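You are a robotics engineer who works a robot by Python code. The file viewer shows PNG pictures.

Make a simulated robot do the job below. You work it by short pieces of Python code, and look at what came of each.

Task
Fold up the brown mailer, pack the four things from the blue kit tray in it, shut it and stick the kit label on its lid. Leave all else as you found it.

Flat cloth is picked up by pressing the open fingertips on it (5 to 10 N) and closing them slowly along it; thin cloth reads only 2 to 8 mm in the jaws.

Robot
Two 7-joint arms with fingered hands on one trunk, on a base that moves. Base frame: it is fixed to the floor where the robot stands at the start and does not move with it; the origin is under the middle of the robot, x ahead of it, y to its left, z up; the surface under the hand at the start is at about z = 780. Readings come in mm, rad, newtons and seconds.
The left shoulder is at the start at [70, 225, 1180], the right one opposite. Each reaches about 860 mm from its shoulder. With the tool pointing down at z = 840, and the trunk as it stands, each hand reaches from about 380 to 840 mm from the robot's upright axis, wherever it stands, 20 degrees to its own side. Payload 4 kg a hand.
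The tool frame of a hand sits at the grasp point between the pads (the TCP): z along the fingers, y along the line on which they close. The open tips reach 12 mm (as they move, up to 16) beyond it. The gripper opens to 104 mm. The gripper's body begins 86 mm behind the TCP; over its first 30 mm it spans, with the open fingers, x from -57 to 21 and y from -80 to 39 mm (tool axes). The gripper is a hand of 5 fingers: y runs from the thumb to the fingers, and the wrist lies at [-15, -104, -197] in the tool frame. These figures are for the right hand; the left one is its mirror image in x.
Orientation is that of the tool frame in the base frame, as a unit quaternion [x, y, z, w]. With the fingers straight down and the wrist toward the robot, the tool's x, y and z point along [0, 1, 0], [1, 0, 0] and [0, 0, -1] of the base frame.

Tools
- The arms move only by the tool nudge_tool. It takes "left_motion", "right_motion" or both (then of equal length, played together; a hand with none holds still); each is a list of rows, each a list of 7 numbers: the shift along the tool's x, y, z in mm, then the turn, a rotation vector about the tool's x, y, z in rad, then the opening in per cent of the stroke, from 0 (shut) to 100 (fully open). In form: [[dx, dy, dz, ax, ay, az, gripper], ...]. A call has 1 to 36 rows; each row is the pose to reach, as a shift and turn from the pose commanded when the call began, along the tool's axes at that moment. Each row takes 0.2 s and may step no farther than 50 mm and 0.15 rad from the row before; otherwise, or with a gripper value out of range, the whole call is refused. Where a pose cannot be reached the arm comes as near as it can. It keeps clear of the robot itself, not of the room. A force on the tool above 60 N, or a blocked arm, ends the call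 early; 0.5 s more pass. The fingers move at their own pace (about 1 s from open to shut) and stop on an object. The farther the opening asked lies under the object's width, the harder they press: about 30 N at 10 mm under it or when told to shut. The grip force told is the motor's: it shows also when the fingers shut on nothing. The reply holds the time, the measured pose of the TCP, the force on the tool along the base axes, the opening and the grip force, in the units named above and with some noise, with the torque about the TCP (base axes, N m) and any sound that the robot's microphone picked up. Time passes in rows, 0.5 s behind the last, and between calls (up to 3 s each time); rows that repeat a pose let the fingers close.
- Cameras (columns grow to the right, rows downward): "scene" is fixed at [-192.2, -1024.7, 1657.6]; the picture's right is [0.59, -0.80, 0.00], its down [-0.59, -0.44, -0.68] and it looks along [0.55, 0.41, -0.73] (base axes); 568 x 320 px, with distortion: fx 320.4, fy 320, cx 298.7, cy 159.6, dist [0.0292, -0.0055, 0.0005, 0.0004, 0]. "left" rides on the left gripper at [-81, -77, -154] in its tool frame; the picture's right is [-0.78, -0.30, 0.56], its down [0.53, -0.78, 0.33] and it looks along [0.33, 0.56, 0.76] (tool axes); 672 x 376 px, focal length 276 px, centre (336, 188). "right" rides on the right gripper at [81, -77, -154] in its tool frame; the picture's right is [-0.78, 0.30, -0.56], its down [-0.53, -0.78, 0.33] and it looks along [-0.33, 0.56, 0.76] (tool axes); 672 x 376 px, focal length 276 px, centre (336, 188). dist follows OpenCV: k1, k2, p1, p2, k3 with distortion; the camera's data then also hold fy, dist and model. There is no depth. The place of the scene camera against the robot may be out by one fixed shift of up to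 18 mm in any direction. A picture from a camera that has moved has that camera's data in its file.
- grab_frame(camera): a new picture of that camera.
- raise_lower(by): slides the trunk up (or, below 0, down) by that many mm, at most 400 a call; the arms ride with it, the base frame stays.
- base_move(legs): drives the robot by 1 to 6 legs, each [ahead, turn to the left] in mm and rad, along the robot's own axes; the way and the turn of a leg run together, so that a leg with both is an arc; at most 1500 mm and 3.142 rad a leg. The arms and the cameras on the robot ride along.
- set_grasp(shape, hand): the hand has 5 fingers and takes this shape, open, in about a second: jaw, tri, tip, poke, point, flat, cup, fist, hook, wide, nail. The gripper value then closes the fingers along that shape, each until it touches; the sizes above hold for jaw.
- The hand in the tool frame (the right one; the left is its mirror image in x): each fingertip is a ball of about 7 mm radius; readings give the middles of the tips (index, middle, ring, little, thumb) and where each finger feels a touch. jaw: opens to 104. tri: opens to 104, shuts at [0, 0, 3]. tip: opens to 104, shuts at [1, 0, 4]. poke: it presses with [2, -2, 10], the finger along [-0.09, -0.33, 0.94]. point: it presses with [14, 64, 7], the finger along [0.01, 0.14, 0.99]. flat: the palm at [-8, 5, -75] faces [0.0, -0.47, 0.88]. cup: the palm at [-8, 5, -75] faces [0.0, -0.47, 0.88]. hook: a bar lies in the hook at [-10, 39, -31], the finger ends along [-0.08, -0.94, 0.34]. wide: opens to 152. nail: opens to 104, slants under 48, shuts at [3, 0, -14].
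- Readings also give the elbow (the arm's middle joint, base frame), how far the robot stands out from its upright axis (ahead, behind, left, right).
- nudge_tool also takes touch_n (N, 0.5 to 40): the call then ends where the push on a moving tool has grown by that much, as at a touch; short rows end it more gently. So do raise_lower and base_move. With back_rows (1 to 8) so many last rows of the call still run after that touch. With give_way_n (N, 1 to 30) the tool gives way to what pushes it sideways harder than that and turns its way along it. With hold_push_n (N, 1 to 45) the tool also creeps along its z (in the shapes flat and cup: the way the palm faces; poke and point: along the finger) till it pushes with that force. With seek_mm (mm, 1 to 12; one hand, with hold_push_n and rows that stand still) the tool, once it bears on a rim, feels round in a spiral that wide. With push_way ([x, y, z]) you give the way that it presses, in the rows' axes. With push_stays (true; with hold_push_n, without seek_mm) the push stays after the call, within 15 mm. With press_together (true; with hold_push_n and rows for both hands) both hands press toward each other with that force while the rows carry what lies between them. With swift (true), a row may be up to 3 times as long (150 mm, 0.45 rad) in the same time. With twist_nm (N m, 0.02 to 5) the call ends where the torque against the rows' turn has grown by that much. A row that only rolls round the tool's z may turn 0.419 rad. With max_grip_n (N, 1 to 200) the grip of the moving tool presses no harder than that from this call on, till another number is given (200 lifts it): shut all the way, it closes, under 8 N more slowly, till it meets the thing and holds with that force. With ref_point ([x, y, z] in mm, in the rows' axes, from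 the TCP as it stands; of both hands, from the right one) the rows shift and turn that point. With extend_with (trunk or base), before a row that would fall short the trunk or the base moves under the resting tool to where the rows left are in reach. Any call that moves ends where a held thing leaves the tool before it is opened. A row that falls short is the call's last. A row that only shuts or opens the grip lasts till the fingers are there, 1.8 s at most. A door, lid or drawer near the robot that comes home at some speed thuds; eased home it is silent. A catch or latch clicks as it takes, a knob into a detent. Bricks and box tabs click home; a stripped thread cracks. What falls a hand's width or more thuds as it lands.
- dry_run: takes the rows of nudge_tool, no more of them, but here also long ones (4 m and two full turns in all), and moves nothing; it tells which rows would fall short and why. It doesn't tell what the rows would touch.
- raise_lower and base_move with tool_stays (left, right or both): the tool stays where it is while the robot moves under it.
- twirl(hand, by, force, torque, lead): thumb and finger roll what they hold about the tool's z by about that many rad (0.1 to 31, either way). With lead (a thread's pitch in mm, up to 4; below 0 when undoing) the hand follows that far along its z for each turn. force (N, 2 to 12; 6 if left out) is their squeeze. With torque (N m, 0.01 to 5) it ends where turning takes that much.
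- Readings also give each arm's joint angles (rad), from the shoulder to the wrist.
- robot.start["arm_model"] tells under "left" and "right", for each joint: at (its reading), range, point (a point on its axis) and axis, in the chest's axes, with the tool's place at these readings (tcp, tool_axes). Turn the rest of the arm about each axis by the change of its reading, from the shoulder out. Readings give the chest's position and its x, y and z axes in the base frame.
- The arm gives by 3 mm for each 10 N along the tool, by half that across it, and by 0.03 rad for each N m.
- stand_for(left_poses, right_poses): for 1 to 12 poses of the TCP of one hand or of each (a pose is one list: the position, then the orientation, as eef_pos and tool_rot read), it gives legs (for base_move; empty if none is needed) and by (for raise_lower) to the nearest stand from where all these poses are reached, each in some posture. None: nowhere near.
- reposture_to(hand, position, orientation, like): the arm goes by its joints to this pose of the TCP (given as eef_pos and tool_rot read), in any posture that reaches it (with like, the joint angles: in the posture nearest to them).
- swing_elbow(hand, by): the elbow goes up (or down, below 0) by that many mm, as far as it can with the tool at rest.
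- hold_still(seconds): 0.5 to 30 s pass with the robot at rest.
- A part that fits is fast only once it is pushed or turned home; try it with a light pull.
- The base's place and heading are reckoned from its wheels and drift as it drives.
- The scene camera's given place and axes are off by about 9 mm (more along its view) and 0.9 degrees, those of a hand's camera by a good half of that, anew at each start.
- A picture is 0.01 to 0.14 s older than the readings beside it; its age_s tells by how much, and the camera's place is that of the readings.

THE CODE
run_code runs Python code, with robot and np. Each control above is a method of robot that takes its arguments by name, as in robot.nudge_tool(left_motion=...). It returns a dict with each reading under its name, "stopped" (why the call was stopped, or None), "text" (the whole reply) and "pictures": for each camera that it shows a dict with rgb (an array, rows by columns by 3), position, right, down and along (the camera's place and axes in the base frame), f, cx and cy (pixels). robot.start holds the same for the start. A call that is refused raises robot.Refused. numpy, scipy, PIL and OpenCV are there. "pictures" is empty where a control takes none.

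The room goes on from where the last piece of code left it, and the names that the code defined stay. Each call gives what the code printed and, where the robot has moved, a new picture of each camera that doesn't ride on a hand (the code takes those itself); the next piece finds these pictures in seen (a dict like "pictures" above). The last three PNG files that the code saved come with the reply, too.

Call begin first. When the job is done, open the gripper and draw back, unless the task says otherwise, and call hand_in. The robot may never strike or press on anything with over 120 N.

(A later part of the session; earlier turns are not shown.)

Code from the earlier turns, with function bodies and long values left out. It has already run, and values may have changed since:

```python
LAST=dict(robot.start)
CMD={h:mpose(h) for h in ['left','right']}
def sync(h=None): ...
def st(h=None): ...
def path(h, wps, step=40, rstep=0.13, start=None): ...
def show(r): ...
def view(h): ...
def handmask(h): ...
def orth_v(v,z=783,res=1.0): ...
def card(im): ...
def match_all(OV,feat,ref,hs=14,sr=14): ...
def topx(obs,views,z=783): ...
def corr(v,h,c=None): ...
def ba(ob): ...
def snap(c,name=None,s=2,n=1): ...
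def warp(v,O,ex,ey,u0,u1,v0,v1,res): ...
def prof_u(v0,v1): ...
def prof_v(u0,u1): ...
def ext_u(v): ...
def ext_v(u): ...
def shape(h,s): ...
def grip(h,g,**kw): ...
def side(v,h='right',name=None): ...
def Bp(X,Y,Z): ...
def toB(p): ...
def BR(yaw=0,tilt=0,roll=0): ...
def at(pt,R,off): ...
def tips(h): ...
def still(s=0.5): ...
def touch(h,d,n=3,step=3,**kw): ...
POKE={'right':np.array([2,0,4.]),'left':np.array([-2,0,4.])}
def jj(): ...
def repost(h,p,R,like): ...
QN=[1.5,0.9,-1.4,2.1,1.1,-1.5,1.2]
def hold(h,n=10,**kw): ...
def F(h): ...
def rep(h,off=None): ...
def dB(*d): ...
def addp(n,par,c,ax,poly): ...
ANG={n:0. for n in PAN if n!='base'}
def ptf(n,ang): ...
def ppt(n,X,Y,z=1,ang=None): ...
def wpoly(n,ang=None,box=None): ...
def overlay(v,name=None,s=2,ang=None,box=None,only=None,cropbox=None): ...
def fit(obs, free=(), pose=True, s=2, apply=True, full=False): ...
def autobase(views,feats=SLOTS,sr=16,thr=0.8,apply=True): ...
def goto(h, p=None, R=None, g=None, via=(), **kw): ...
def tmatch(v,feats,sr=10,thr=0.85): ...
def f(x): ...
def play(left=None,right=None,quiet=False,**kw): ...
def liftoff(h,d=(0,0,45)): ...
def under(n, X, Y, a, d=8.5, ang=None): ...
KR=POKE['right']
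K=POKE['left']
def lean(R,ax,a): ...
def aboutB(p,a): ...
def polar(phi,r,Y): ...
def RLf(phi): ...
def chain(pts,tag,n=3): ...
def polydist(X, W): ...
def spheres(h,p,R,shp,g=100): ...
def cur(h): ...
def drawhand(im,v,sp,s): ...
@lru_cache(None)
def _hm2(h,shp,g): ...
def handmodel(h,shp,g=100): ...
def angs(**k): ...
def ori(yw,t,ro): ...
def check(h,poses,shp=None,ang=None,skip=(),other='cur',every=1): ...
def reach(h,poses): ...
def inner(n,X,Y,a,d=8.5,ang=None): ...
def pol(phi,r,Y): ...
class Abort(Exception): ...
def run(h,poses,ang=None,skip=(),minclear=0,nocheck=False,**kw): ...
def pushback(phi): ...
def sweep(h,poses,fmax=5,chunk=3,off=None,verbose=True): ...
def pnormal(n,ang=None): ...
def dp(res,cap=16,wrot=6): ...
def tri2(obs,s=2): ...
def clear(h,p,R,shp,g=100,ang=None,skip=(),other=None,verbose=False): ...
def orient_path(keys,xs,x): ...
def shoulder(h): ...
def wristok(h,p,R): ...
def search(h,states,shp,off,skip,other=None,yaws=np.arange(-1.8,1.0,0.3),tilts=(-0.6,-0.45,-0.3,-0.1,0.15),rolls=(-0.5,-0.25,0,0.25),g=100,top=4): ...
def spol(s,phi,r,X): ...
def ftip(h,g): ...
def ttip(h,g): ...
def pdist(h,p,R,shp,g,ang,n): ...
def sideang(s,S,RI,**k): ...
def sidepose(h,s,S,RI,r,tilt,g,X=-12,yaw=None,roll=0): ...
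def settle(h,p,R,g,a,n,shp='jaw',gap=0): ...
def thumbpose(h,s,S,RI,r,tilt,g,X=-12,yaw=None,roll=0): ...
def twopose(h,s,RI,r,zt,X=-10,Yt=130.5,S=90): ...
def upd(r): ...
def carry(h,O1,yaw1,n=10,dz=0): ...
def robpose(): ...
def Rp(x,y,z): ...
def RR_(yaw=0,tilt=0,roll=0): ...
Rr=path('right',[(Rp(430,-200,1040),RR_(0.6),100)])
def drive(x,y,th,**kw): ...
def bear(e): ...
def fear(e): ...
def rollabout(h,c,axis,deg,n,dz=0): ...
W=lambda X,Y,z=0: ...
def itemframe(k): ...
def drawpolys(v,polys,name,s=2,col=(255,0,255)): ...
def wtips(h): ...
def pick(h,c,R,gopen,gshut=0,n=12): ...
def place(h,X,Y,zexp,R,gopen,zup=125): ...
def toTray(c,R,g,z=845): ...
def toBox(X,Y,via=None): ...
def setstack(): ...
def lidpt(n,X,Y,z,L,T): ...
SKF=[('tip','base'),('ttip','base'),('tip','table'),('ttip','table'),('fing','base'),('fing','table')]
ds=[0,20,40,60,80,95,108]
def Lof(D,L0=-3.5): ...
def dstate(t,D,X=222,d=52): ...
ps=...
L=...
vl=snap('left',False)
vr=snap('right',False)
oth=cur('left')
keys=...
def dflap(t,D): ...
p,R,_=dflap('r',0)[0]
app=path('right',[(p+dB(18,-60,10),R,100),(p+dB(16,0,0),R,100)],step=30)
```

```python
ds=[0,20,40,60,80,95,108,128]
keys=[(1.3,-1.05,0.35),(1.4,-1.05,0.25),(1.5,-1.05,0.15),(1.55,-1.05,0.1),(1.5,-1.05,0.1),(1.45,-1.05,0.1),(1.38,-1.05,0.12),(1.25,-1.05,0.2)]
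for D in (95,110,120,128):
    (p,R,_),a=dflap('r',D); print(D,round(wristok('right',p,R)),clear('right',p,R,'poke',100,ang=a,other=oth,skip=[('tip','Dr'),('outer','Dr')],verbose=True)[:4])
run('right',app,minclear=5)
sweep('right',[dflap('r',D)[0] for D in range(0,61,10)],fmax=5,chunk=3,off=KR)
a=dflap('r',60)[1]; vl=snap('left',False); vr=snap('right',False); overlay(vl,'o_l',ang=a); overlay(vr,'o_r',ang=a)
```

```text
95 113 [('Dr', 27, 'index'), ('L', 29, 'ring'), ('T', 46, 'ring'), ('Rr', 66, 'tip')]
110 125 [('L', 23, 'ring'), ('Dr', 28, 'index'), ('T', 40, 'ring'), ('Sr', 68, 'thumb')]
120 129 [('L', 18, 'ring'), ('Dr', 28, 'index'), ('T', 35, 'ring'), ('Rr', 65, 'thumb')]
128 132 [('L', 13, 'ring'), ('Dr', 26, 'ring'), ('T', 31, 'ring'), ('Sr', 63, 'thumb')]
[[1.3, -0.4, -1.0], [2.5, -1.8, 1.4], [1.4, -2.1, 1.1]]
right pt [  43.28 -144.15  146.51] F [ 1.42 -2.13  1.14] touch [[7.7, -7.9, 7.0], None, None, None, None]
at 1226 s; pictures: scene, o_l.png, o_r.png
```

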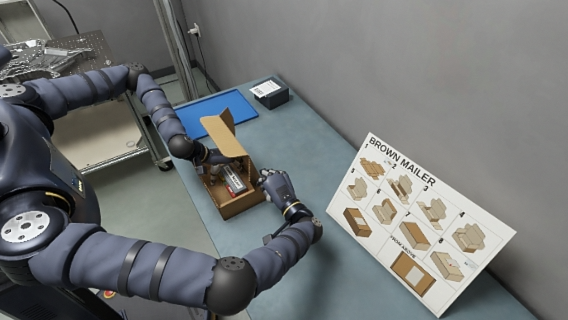

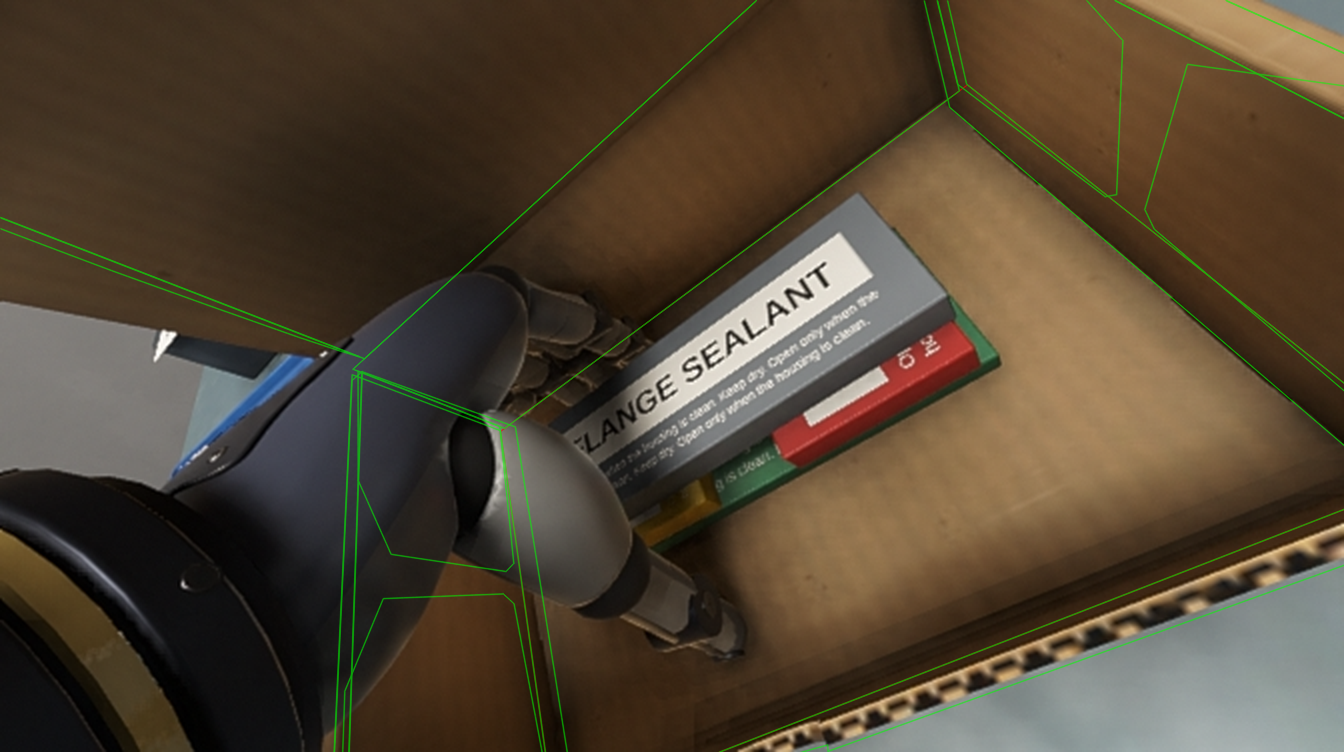

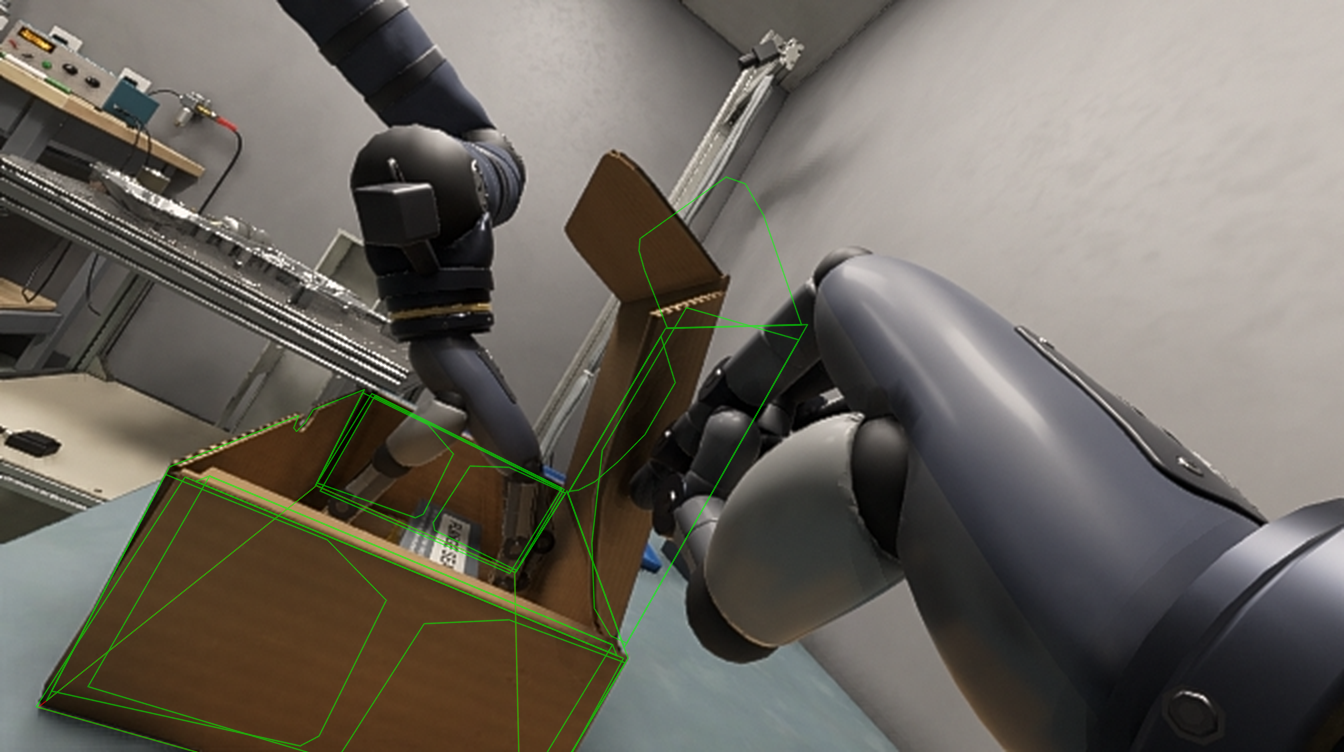

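```python
ANG.update(L=15,Dr=45)
a_,_=fit([(vr,'L',303.5,-110,728,277),(vr,'L',303.5,110,622,302),(vr,'Dr',274,-176,652,317),(vr,'L',152.5,110,566,492),(vr,'T',374,-84,612,152)],free=('L','Dr','B','T'),pose=False,apply=False)
overlay(vr,'o_r',ang=a_); print(tips('right')[0])
```

```text
d [ 0.  0. -0.  0. -0. -0.] yaw -21.8 {'L': np.float64(12.5), 'Dr': np.float64(35.8), 'B': np.float64(90.4), 'T': np.float64(56.1)} res [ 0.82  2.3  -0.09  2.03 -0.1   0.37 -1.22 -0.46 -1.15 -1.6 ]
[  42.25 -153.14  141.09]
at 1226 s; pictures: o_r.png
```

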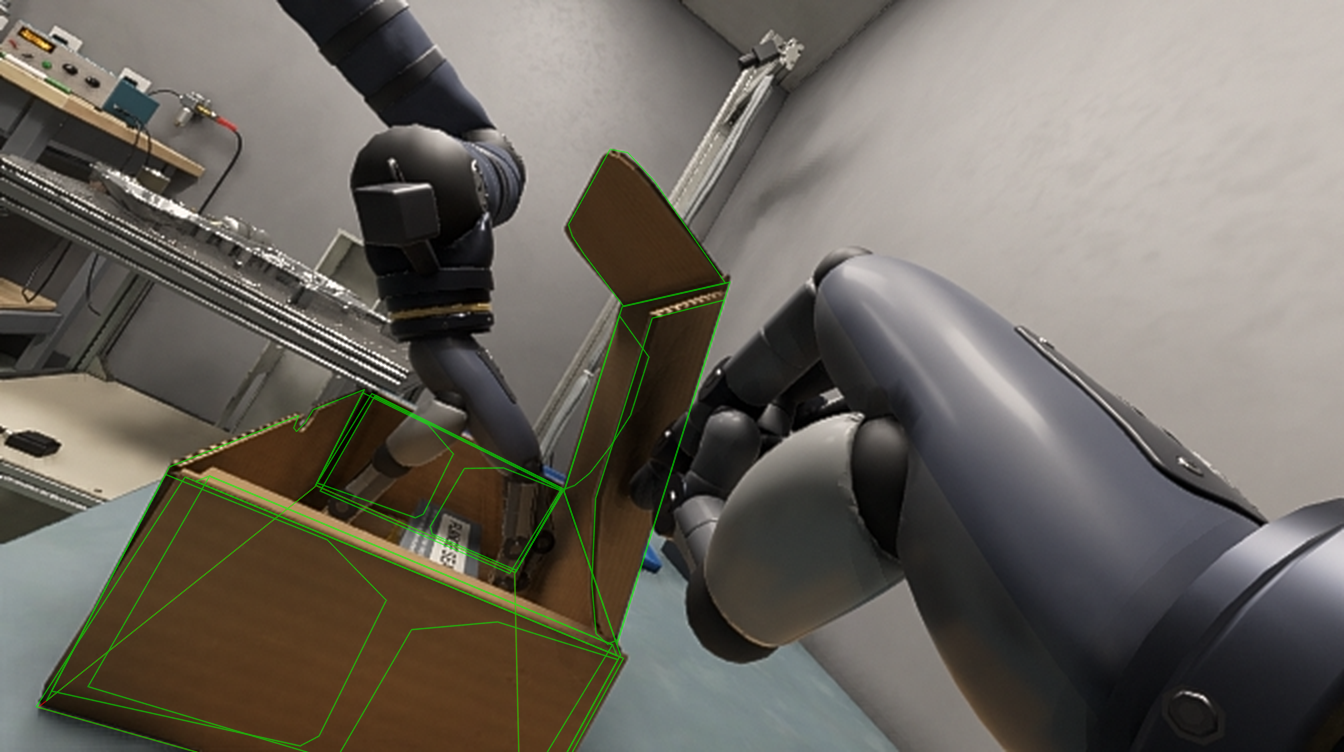

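```python
ANG.update(L=-3.5,Dr=0,B=87.7)
ps=[]
for D,sx in [(68,-4),(76,-6),(84,-6),(92,-4),(100,-2),(106,0)]:
    p,R,g=dflap('r',D)[0]; ps.append((p+dB(sx,0,0),R,g))
sweep('right',ps,fmax=6,chunk=2,off=KR); print(tips('right')[0])
a=dflap('r',100)[1]; vr=snap('right',False); overlay(vr,'o_r',ang=a)
```

```text
[[1.8, -2.0, -0.5], [-0.6, -2.2, 0.8], [-0.5, -1.7, 0.0]]
right pt [  40.15 -105.46  150.42] F [-0.51 -1.71  0.01] touch [[7.0, -7.8, 7.0], None, None, None, None]
[  37.14 -113.44  146.16]
at 1229 s; pictures: scene, o_r.png
```

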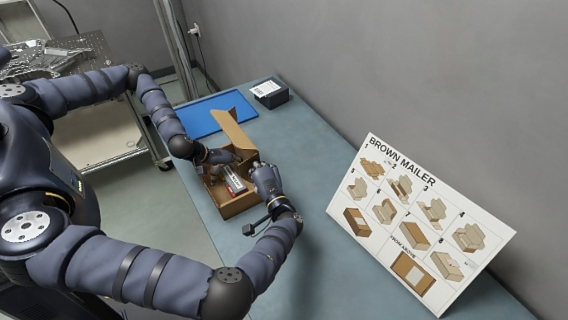

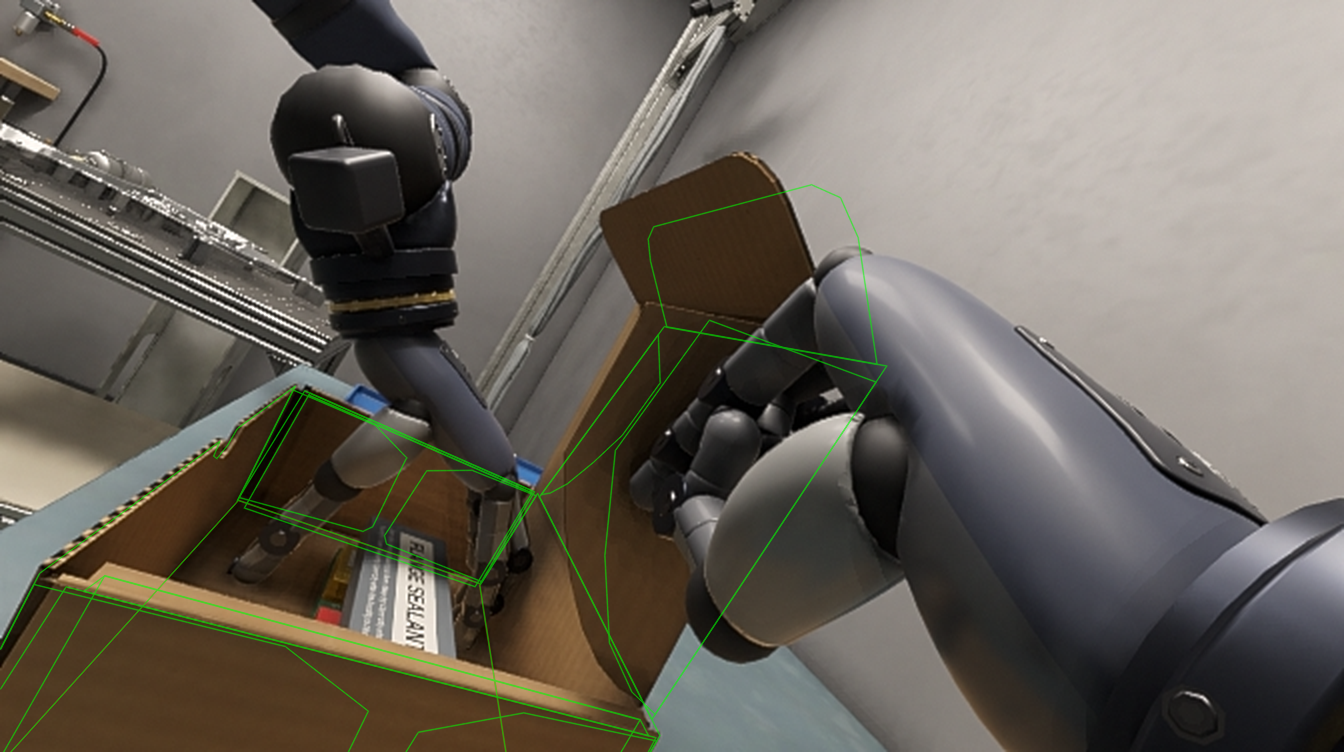

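```python
sweep('right',[dflap('r',D)[0] for D in (113,120,126)],fmax=6,chunk=3,off=KR); print(tips('right')[0])
vr=snap('right',False); overlay(vr,'o_r',ang=dflap('r',120)[1])
sweep('right',[dflap('r',D)[0] for D in (115,100,85,70)],fmax=6,chunk=4,off=KR)
run('right',path('right',[(Bp(-20,-250,230),BR(1.1,-0.75,0.1),100)]),ang=angs(Dr=80),minclear=2); still(); jj()
ANG.update(Dr=80,L=0)
vr=snap('right',False); overlay(vr,'o_r2')
```

```text
[[-0.9, -4.8, -0.3]]
right pt [ 46.56 -88.62 148.43] F [-0.94 -4.81 -0.28] touch [[-3.6, -0.6, 8.1], None, [-33.5, 27.7, -28.6], None, None]
[ 44.86 -91.46 146.59]
[[-0.3, -0.5, -0.0]]
right pt [  38.82 -135.14  144.6 ] F [-0.34 -0.5  -0.02] touch None
left [1.314, 0.473, -1.855, 1.955, 0.513, -1.339, 1.717] elbow [227.6, -48.0, 1078.2]
right [1.922, 1.506, -2.196, 1.953, -0.035, 0.689, 1.442] elbow [-319.3, -816.6, 1162.3]
at 1234 s; pictures: scene, o_r.png, o_r2.png
```

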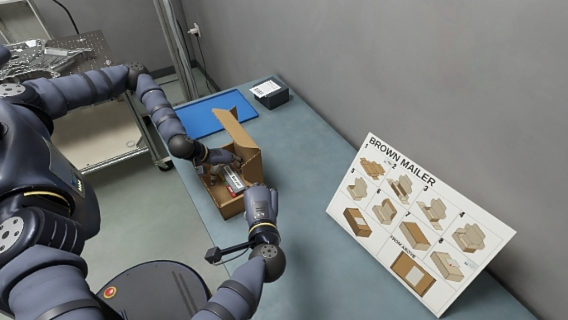

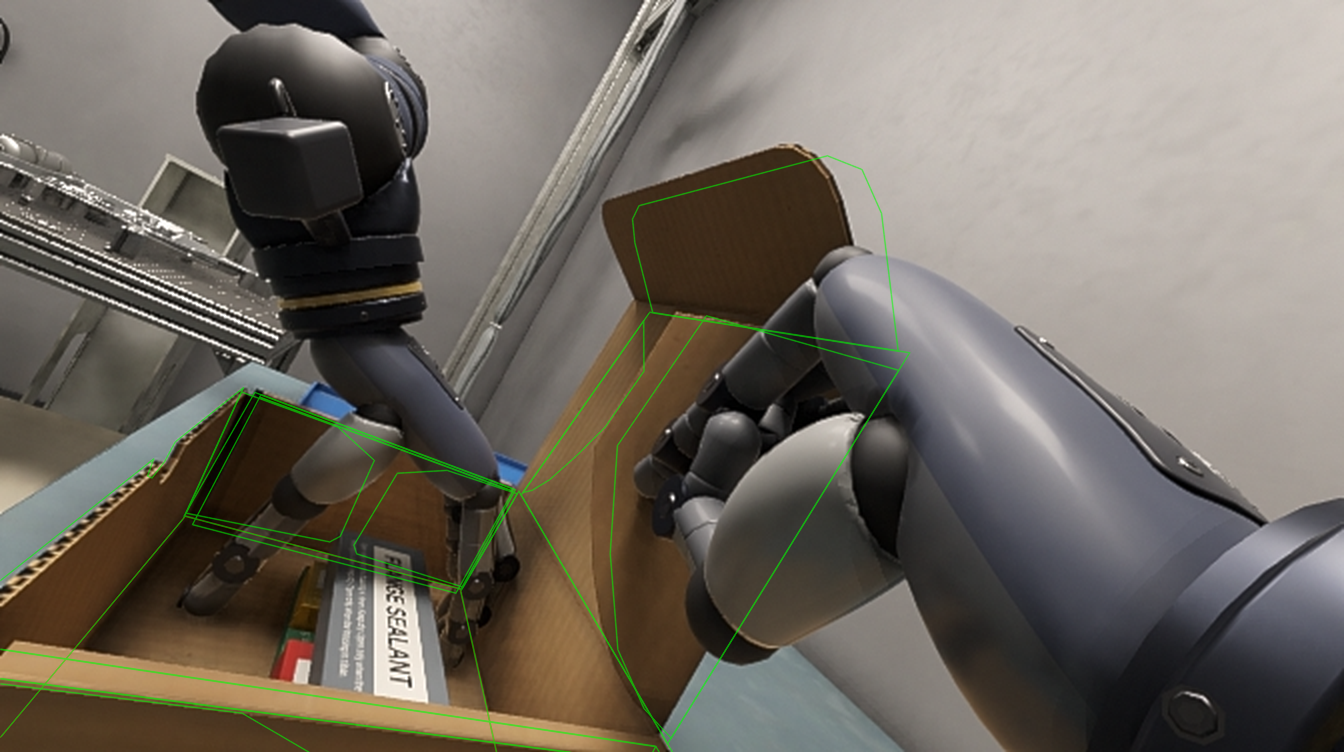

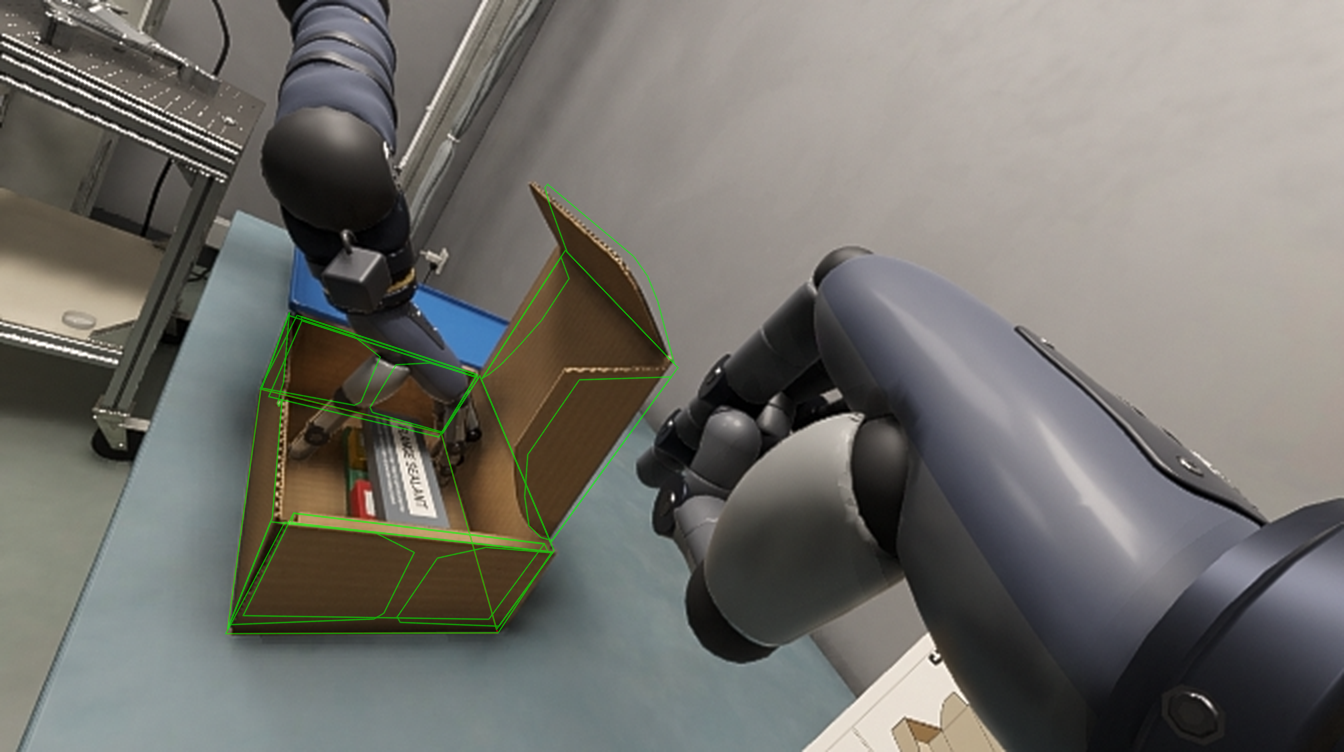

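```python
fit([(vr,'L',303.5,-110,671,358),(vr,'L',303.5,110,560,247),(vr,'Dr',274,-176,566,370),(vr,'Dr',220,-176,514,452),(vr,'L',152.5,110,481,377),(vr,'base',-77.5,-120.5,229,633),(vr,'base',77.5,-120.5,499,633)],free=('L','Dr'),pose=True); setstack()
p=Bp(-130,-400,300); R=BR(0.7,-0.3)
run('right',path('right',[(Bp(-40,-380,280),BR(1.0,-0.6,0.1),100)]),minclear=10)
repost('right',Bp(-60,-380,290),BR(0.9,0),QN); jj()
```

```text
d [ 0.8   0.51  0.25  0.   -0.   -0.  ] yaw -21.6 {'L': np.float64(2.6), 'Dr': np.float64(85.9)} res [-0.32  2.63 -0.59 -0.43 -1.16  1.79  1.29 -1.51  0.01  0.86 -0.19 -0.37 -0.56 -0.91]
ik [1.64, 1.59, -1.3, 1.98, 2.0, -1.31, -0.45] 0.00031220856836337277 3.2819513373173147e-06 [-351.07 -810.75 1166.76]
right p [  24.3 -747.9 1070.3] err [-1.52  0.23  0.3 ] rerr 0.005 F [-0.4, 0.6, -0.4] op 0.0 gf 0.0
left [1.307, 0.471, -1.859, 1.948, 0.504, -1.333, 1.721] elbow [228.3, -47.7, 1079.9]
right [2.157, 1.602, -1.812, 1.984, 1.984, -1.309, -0.461] elbow [-349.4, -808.9, 1164.3]
at 1239 s; pictures: scene
```

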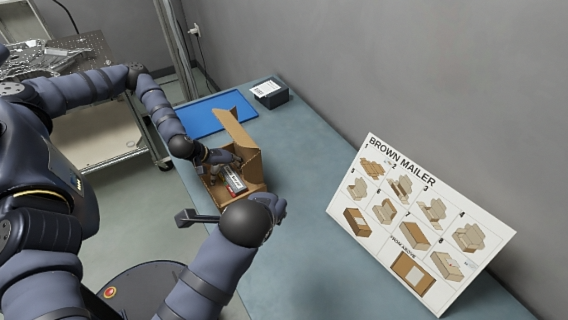

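```python
Rr0=BR(0); print(clear('right',Bp(4,-28,13),Rr0,'jaw',88,verbose=True,skip=SKF)[:5])
oth=spheres('right',Bp(4,-28,13),Rr0,'jaw',88)
def Lof(D,L0=2.6): return L0+np.interp(D,[-45,-25,0,20,45,70,90,110,130],[0,1,3,6,8,6,2,0,-1])
ds=[-43,-25,-5,20,45,70,95,112,128]
Xs=[235,230,222,212,212,215,220,222,222]; dd=[56,55,53,50,51,52,52,52,52]
states=[dstate('l',D,X,d) for D,X,d in zip(ds,Xs,dd)]
res=search('left',states,'poke',K,[('tip','Dl'),('outer','Dl')],other=oth,yaws=np.arange(-2.5,-0.8,0.2),tilts=(-1.1,-0.9,-0.6,-0.3,0,0.3),rolls=(-0.9,-0.6,-0.3,0,0.3))
keys,cl=dp(res,cap=18); print(keys,cl,[round(wristok('left',at(c,BR(*k),K),BR(*k))) for k,(c,a) in zip(keys,states)])
print(sorted([(round(v[0]),k) for k,v in res.items()])[::-1][:10])
```

```text
[('B', 7, 'fing'), ('stack', 12, 'tip'), ('L', 17, 'fing'), ('F', 21, 'thumb'), ('base', 21, 'little')]
(-0.9, -0.9, -0.6) [-5, -1, 11, 27, 28, 28, 24, 10, -4]
(-0.9, -1.1, -0.6) [-5, -3, 11, 26, 29, 29, 29, 17, 4]
(-1.1, -1.1, -0.3) [-6, -6, -3, 23, 26, 27, 28, 21, 10]
(-1.5, -1.1, 0) [-7, -6, -4, 22, 25, 27, 27, 19, 10]
[(-1.1, -0.6, -0.6), (-1.1, -0.9, -0.6), (-1.5, -0.6, -0.3), (-1.3, -0.9, -0.3), (-1.3, -1.1, -0.3), (-1.3, -1.1, -0.3), (-1.3, -1.1, -0.3), (-1.5, -1.1, 0), (-1.7, -1.1, 0.3)] [10, 12, 23, 24, 27, 28, 24, 19, 17] [7, 3, 17, 52, 54, 72, 84, 102, 112]
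[(10, (-1.1, -0.6, -0.6)), (8, (-0.9, -0.6, -0.6)), (5, (-1.1, -0.3, -0.6)), (5, (-1.3, -0.6, -0.3)), (4, (-0.9, -0.3, -0.6)), (0, (-0.9, 0, -0.6)), (0, (-1.1, 0, -0.6)), (0, (-1.3, -0.3, 0)), (0, (-1.7, 0.3, -0.3)), (-1, (-1.1, -0.6, -0.3))]
at 1239 s; pictures: none, as the robot has not moved
```

```python
liftoff('left',dB(-2,0,35))
L=path('left',[(Bp(-6,35,75),BR(0),88),(Bp(-16,35,112),BR(-0.1,-0.1),88),(Bp(-40,60,135),BR(-0.8),88),(Bp(-50,230,200),BR(-1.2,-0.3),88)],step=30); print(check('left',L),min(wristok('left',q[0],q[1]) for q in L)); run('left',L,minclear=3)
r=upd(robot.base_move(legs=[[45,0]])); show(r); sync(); print(LAST['robot x, y, heading'],toB(LAST['chest position']))
shape('left','poke'); shape('right','jaw'); still(); grip('right',88)
Rr=path('right',[(Bp(-60,-230,190),BR(1.2,0),88),(Bp(-45,-60,135),BR(0.9),88)],step=35); print(check('right',Rr),min(wristok('right',q[0],q[1]) for q in Rr)); run('right',Rr,minclear=5); still()
vl=snap('left',False); vr=snap('right',False); overlay(vl,'o_l'); overlay(vr,'o_r')
```

```text
WARN left off by [ -1.24   0.46 -10.5 ]
(10, 0, ('stack', 10, 'tip')) 70.12531911820918
[-189.5, -277.6, -0.353] [-433.44  -21.39  387.2 ]
(-4, 8, ('Dr', -4, 'little')) 25.77621441662569
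Traceback (most recent call last):
  File "code186", line 5, in <module>
    Rr=path('right',[(Bp(-60,-230,190),BR(1.2,0),88),(Bp(-45,-60,135),BR(0.9),88)],step=35); print(check('right',Rr),min(wristok('right',q[0],q[1]) for q in Rr)); run('right',Rr,minclear=5); still()
                                                                                                                                                                   ~~~^^^^^^^^^^^^^^^^^^^^^^^
  File "code71", line 6, in run
    if c[0]<minclear: raise Abort(f'clearance {c}')
                      ^^^^^^^^^^^^^^^^^^^^^^^^^^^^^
Abort: clearance (-4, 8, ('Dr', -4, 'little'))
at 1251 s; pictures: scene
```

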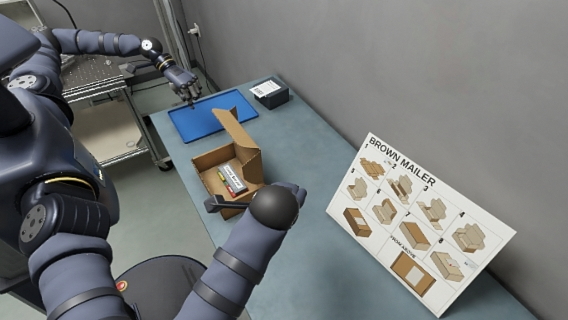

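```python
Rr=path('right',[(Bp(-75,-250,180),BR(1.4,0),88),(Bp(-75,-70,130),BR(1.3),88),(Bp(-55,-25,125),BR(0.8),88)],step=35); print(check('right',Rr),min(wristok('right',q[0],q[1]) for q in Rr)); run('right',Rr,minclear=5); still()
vl=snap('left',False); vr=snap('right',False); overlay(vl,'o_l'); overlay(vr,'o_r'); jj()
```

```text
(26, 8, ('Dr', 26, 'little')) 34.227647136118094
left [1.632, 1.447, -1.723, 2.035, 2.281, -0.796, -0.974] elbow [120.0, 196.7, 1163.5]
right [1.595, 0.611, -1.84, 2.363, 0.785, -1.072, 1.206] elbow [-1.7, -769.5, 1167.1]
at 1255 s; pictures: scene, o_l.png, o_r.png
```

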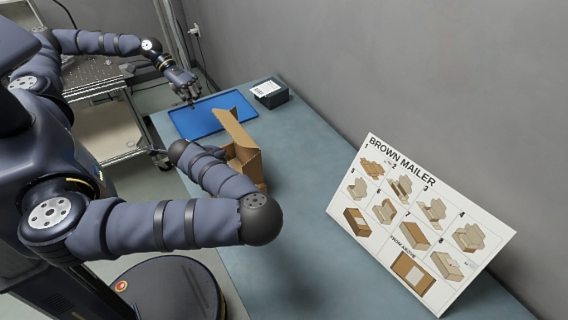

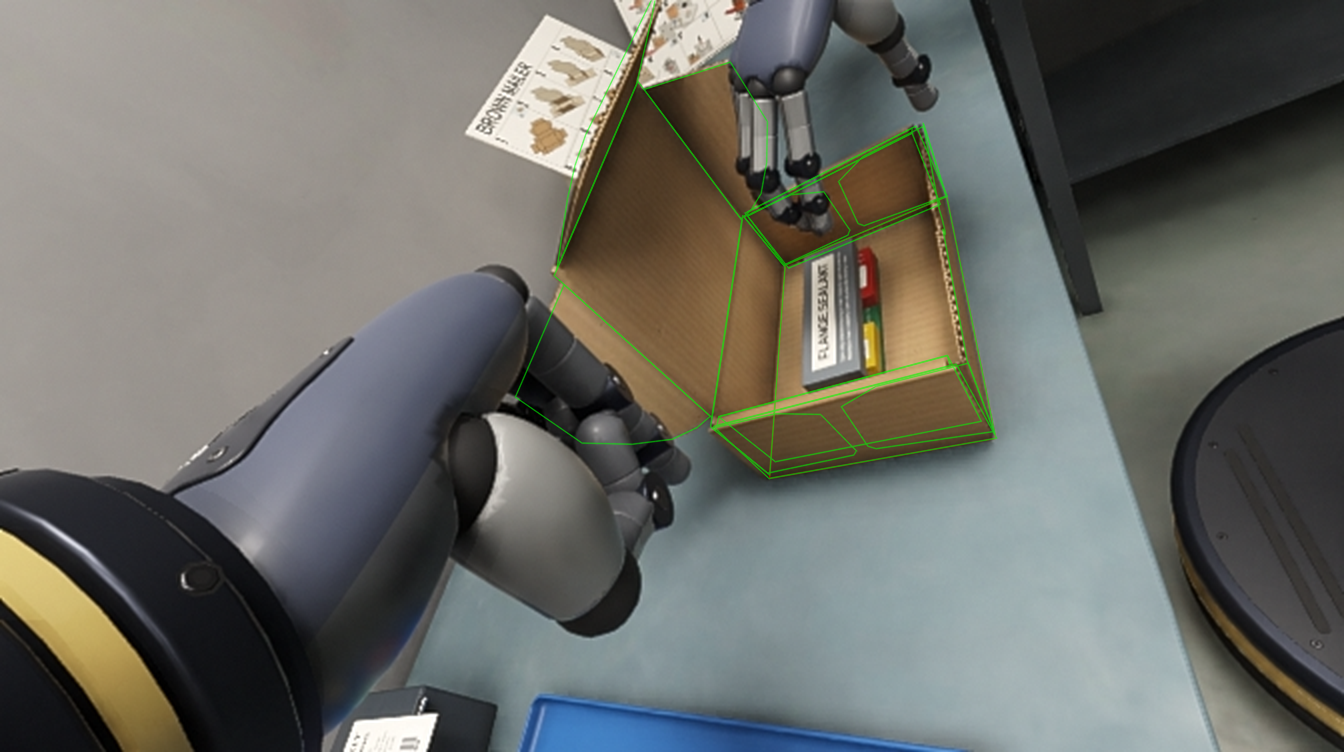

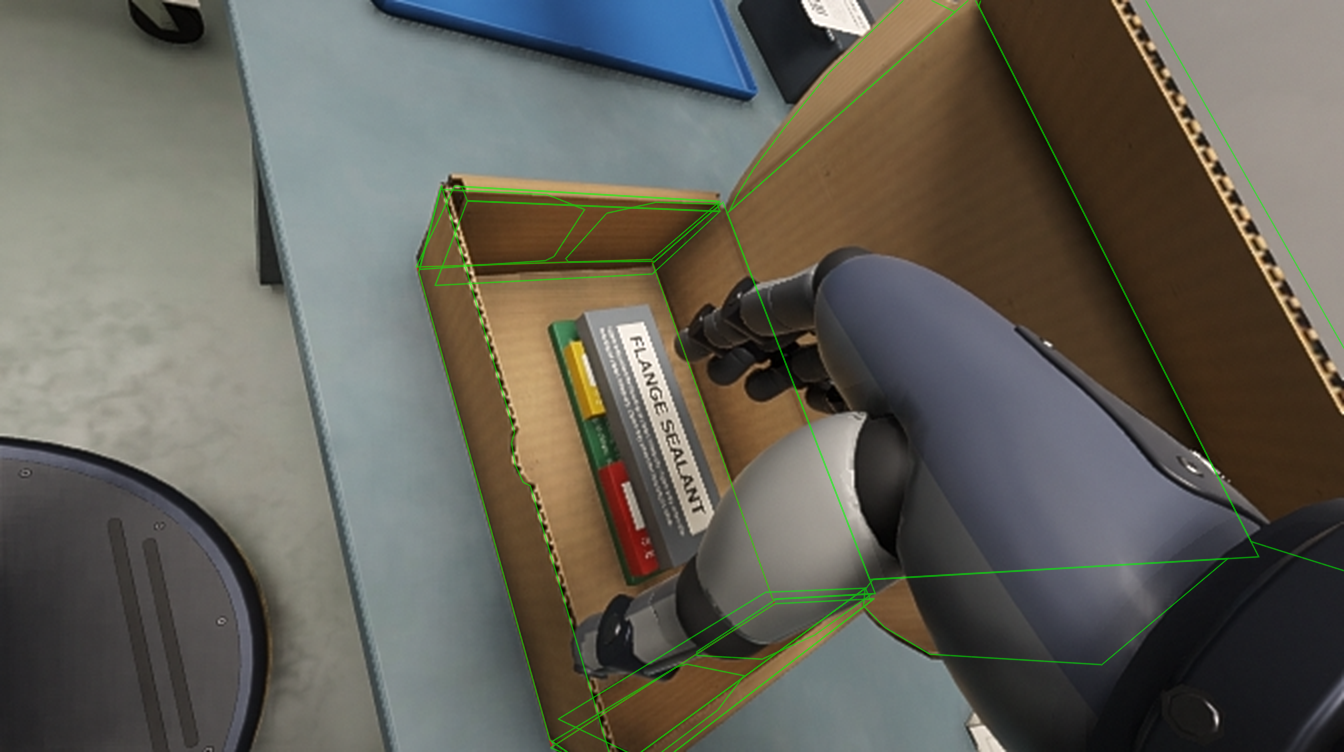

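```python
ANG.update(Sl=90,Rl=90,Sr=90,Rr=90,T=57)
Rr=path('right',[(Bp(-14,-22,112),BR(0.1,-0.1),88),(Bp(3,-25,70),BR(0),88),(Bp(3,-25,20),BR(0),88)],step=30); print(check('right',Rr),min(wristok('right',q[0],q[1]) for q in Rr))
run('right',Rr,minclear=4); hold('right',18); st('right'); print(tips('right'),toB(LAST['chest position'])); oth=cur('right')
states=[dstate('l',D,X,d) for D,X,d in zip(ds,Xs,dd)]
res=search('left',states,'poke',K,[('tip','Dl'),('outer','Dl')],other=oth,yaws=np.arange(-2.1,-0.8,0.2),tilts=(-1.1,-0.9,-0.75,-0.6,-0.3),rolls=(-0.9,-0.6,-0.3,0,0.3))
keys,cl=dp(res,cap=20); print(keys,cl,[round(wristok('left',at(c,BR(*k),K),BR(*k))) for k,(c,a) in zip(keys,states)])
```

```text
(6, 9, ('base', 6, 'tip')) 39.79072359784493
right p [ 212.6 -438.3  793.6] err [0. 0. 0.] rerr 0.000 F [-0.9, -0.1, 18.1] op 91.8 gf 0.1
[[ 52.16 -16.89  10.73]
 [ 51.25 -35.1   11.46]
 [ 53.79 -50.2   14.98]
 [ 52.14 -66.65  31.8 ]
 [-54.92 -23.55   8.95]] [-437.72  -21.47  385.7 ]
(-0.9, -0.9, -0.6) [-5, -1, 11, 27, 28, 28, 24, 10, -4]
(-0.9, -1.1, -0.6) [-5, -3, 11, 26, 29, 29, 29, 17, 4]
(-1.3, -1.1, -0.3) [-5, -4, 11, 24, 27, 28, 24, 12, -2]
(-1.7, -1.1, 0) [-6, -5, -1, 23, 26, 27, 22, 12, -4]
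[(-1.3, -0.75, -0.6), (-1.5, -0.3, -0.6), (-1.3, -0.6, -0.6), (-1.1, -0.75, -0.6), (-0.9, -0.9, -0.6), (-1.1, -0.9, -0.3), (-1.3, -0.9, 0), (-1.5, -0.9, 0.3), (-1.5, -0.9, 0.3)] [12, 29, 27, 28, 28, 25, 24, 25, 21] [6, 5, 37, 83, 128, 167, 183, 167, 169]
at 1259 s; pictures: scene
```

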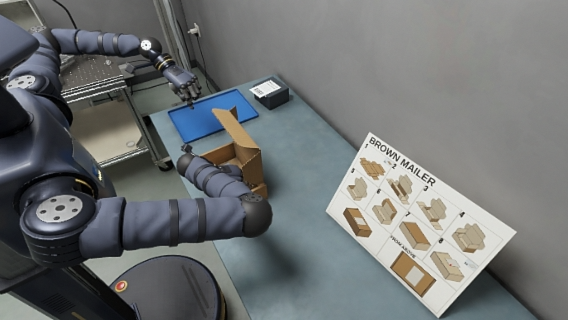

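```python
keys=[(-1.15,-0.65,-0.65),(-1.25,-0.6,-0.62),(-1.25,-0.65,-0.58),(-1.15,-0.78,-0.55),(-1.1,-0.9,-0.45),(-1.15,-0.95,-0.3),(-1.35,-0.95,0),(-1.5,-0.95,0.22),(-1.55,-0.95,0.3)]
def dfl(D):
    R=orient_path(keys,ds,D); c,a=dstate('l',D,np.interp(D,ds,Xs),np.interp(D,ds,dd)); return (at(c,R,K),R,100),a
for D in list(range(-43,128,17))+[128]:
    (p,R,_),a=dfl(D); print(D,round(wristok('left',p,R)),clear('left',p,R,'poke',100,ang=a,other=oth,skip=[('tip','Dl'),('outer','Dl')],verbose=True)[:3])
p,R,_=dfl(-43)[0]
app=path('left',[(Bp(60,260,200),R,100),(p+dB(12,60,10),R,100),(p+dB(22,15,0),R,100),(p+dB(8,-3,0),R,100)],step=30)
print(check('left',app),min(wristok('left',q[0],q[1]) for q in app),reach('left',app+[dfl(D)[0] for D in range(-43,128,12)]))
```

```text
-43 29 [('Dl', 11, 'thumb'), ('L', 48, 'tip'), ('T', 75, 'index')]
-26 28 [('Dl', 11, 'thumb'), ('L', 47, 'tip'), ('T', 74, 'index')]
-9 43 [('Dl', 12, 'thumb'), ('L', 46, 'tip'), ('T', 75, 'index')]
8 65 [('Dl', 27, 'index'), ('L', 44, 'tip'), ('Sl', 68, 'tip')]
25 89 [('Dl', 27, 'index'), ('L', 42, 'tip'), ('Sl', 61, 'tip')]
42 115 [('Dl', 27, 'index'), ('L', 43, 'tip'), ('Sl', 56, 'tip')]
59 138 [('Dl', 26, 'index'), ('L', 40, 'mid'), ('Sl', 52, 'tip')]
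76 160 [('Dl', 25, 'index'), ('L', 36, 'mid'), ('Sl', 51, 'tip')]
93 180 [('Dl', 25, 'index'), ('L', 29, 'ring'), ('T', 48, 'ring')]
110 187 [('Dl', 25, 'index'), ('L', 26, 'ring'), ('T', 38, 'ring')]
127 184 [('L', 21, 'little'), ('Dl', 27, 'index'), ('T', 29, 'ring')]
128 184 [('L', 20, 'little'), ('Dl', 27, 'index'), ('T', 29, 'ring')]
(8, 12, ('Dl', 8, 'tip')) 2.373468343994773 every row is in reach
at 1259 s; pictures: scene
```

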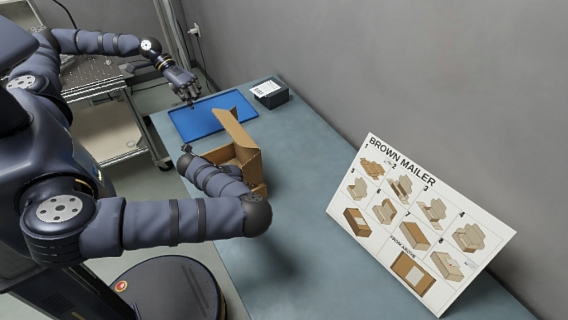

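```python
run('left',app,minclear=5); rep('left',K); jj()
vl=snap('left',False); overlay(vl,'o_l')
sweep('left',[dfl(D)[0] for D in range(-43,38,10)],fmax=5,chunk=3,off=K); print(tips('left')[0])
a=dfl(30)[1]; vl=snap('left',False); overlay(vl,'o_l2',ang=a); vr=snap('right',False); overlay(vr,'o_r',ang=a)
```

```text
left pt [131.14 141.47 160.01] F [-0.82 -0.65  0.2 ] touch None
left [1.042, 0.569, -0.962, 0.829, 2.48, -1.527, -1.148] elbow [246.4, -20.5, 1030.8]
right [1.274, 0.361, -1.892, 2.033, 0.476, -1.517, 1.895] elbow [45.8, -705.9, 1069.7]
[[0.6, -0.9, 0.9], [0.8, -0.3, 0.5], [1.8, 1.0, 0.5]]
left pt [ 47.25 155.21 133.8 ] F [1.84 0.98 0.47] touch [[-5.1, 3.3, 11.2], None, None, None, None]
[ 47.26 156.55 134.17]
at 1267 s; pictures: scene, o_l.png, o_l2.png, o_r.png
```

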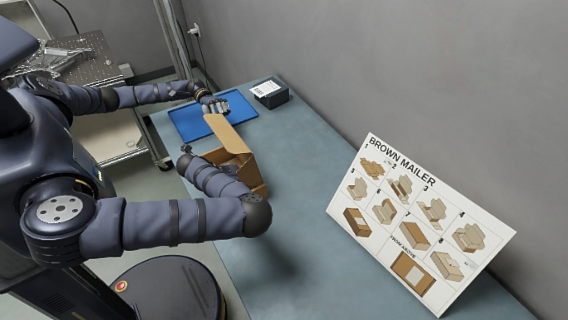

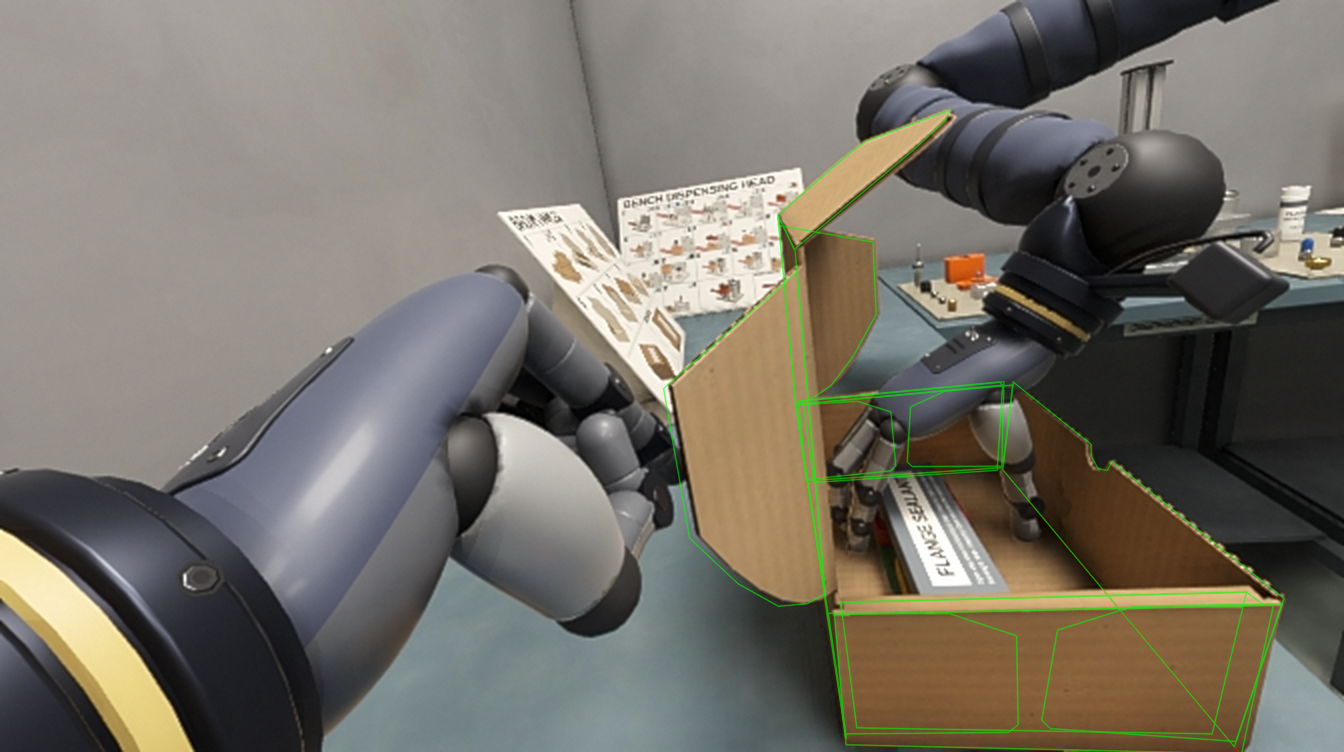

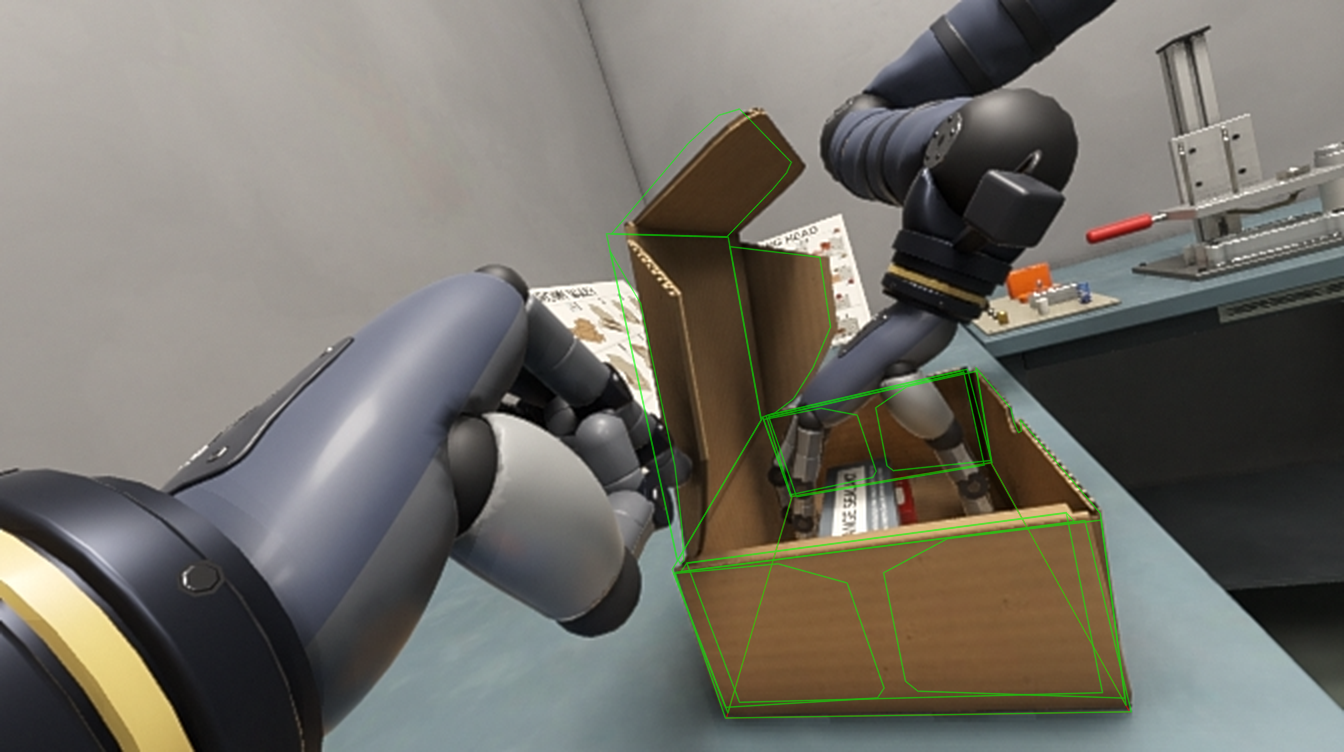

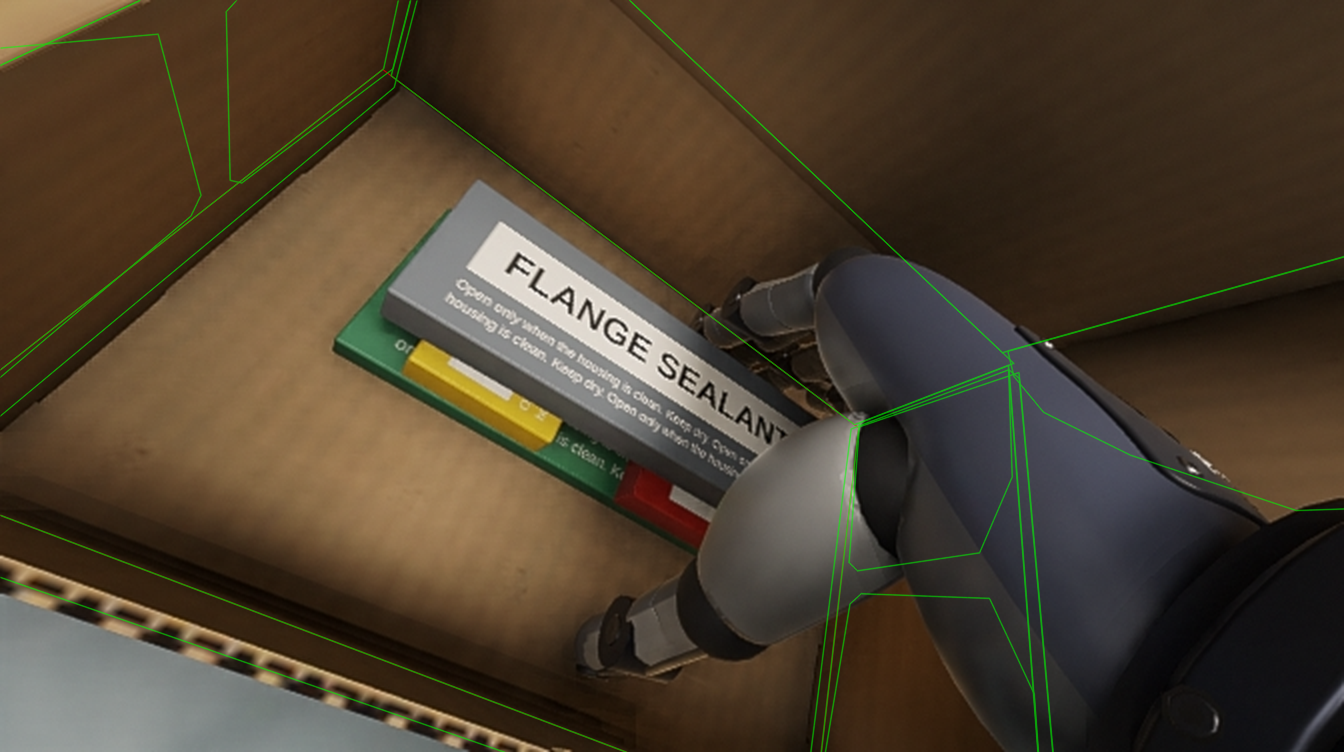

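```python
sweep('left',[dfl(D)[0] for D in (46,55,64,73,82,91,100)],fmax=6,chunk=2,off=K); print(tips('left')[0])
vl=snap('left',False); overlay(vl,'o_l',ang=dfl(100)[1])
sweep('left',[dfl(D)[0] for D in (108,116,124)],fmax=7,chunk=3,off=K); print(tips('left')[0])
vl=snap('left',False); overlay(vl,'o_l2',ang=dfl(124)[1])
sweep('left',[dfl(D)[0] for D in (112,98,84,68)],fmax=6,chunk=4,off=K)
ANG.update(Dl=83,L=4)
run('left',path('left',[(Bp(0,250,210),BR(-1.1,-0.7,-0.1),100)]),minclear=2); still(); jj()
vl=snap('left',False); overlay(vl,'o_l3')
```

```text
[[1.9, 1.2, -0.1], [1.0, 0.7, -0.1], [-0.2, 1.5, -0.3], [-0.2, 1.6, -0.4]]
left pt [ 25.4  109.89 146.11] F [-0.2   1.56 -0.43] touch [[-7.4, -7.3, 8.4], None, None, None, None]
[ 21.74 117.73 143.47]
[[-1.0, 1.4, -0.1]]
left pt [ 30.56  88.22 147.73] F [-1.    1.37 -0.11] touch [[-3.9, -7.8, 7.8], None, None, None, None]
[ 27.23  95.82 142.43]
[[0.0, 0.2, 0.2]]
left pt [ 28.38 136.79 135.51] F [0.01 0.16 0.19] touch None
left [-0.042, 1.237, 0.0, 1.906, 2.478, -0.929, -1.237] elbow [75.4, 196.4, 1058.4]
right [1.274, 0.361, -1.888, 2.032, 0.478, -1.513, 1.894] elbow [44.3, -705.4, 1070.7]
at 1276 s; pictures: scene, o_l.png, o_l2.png, o_l3.png
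```

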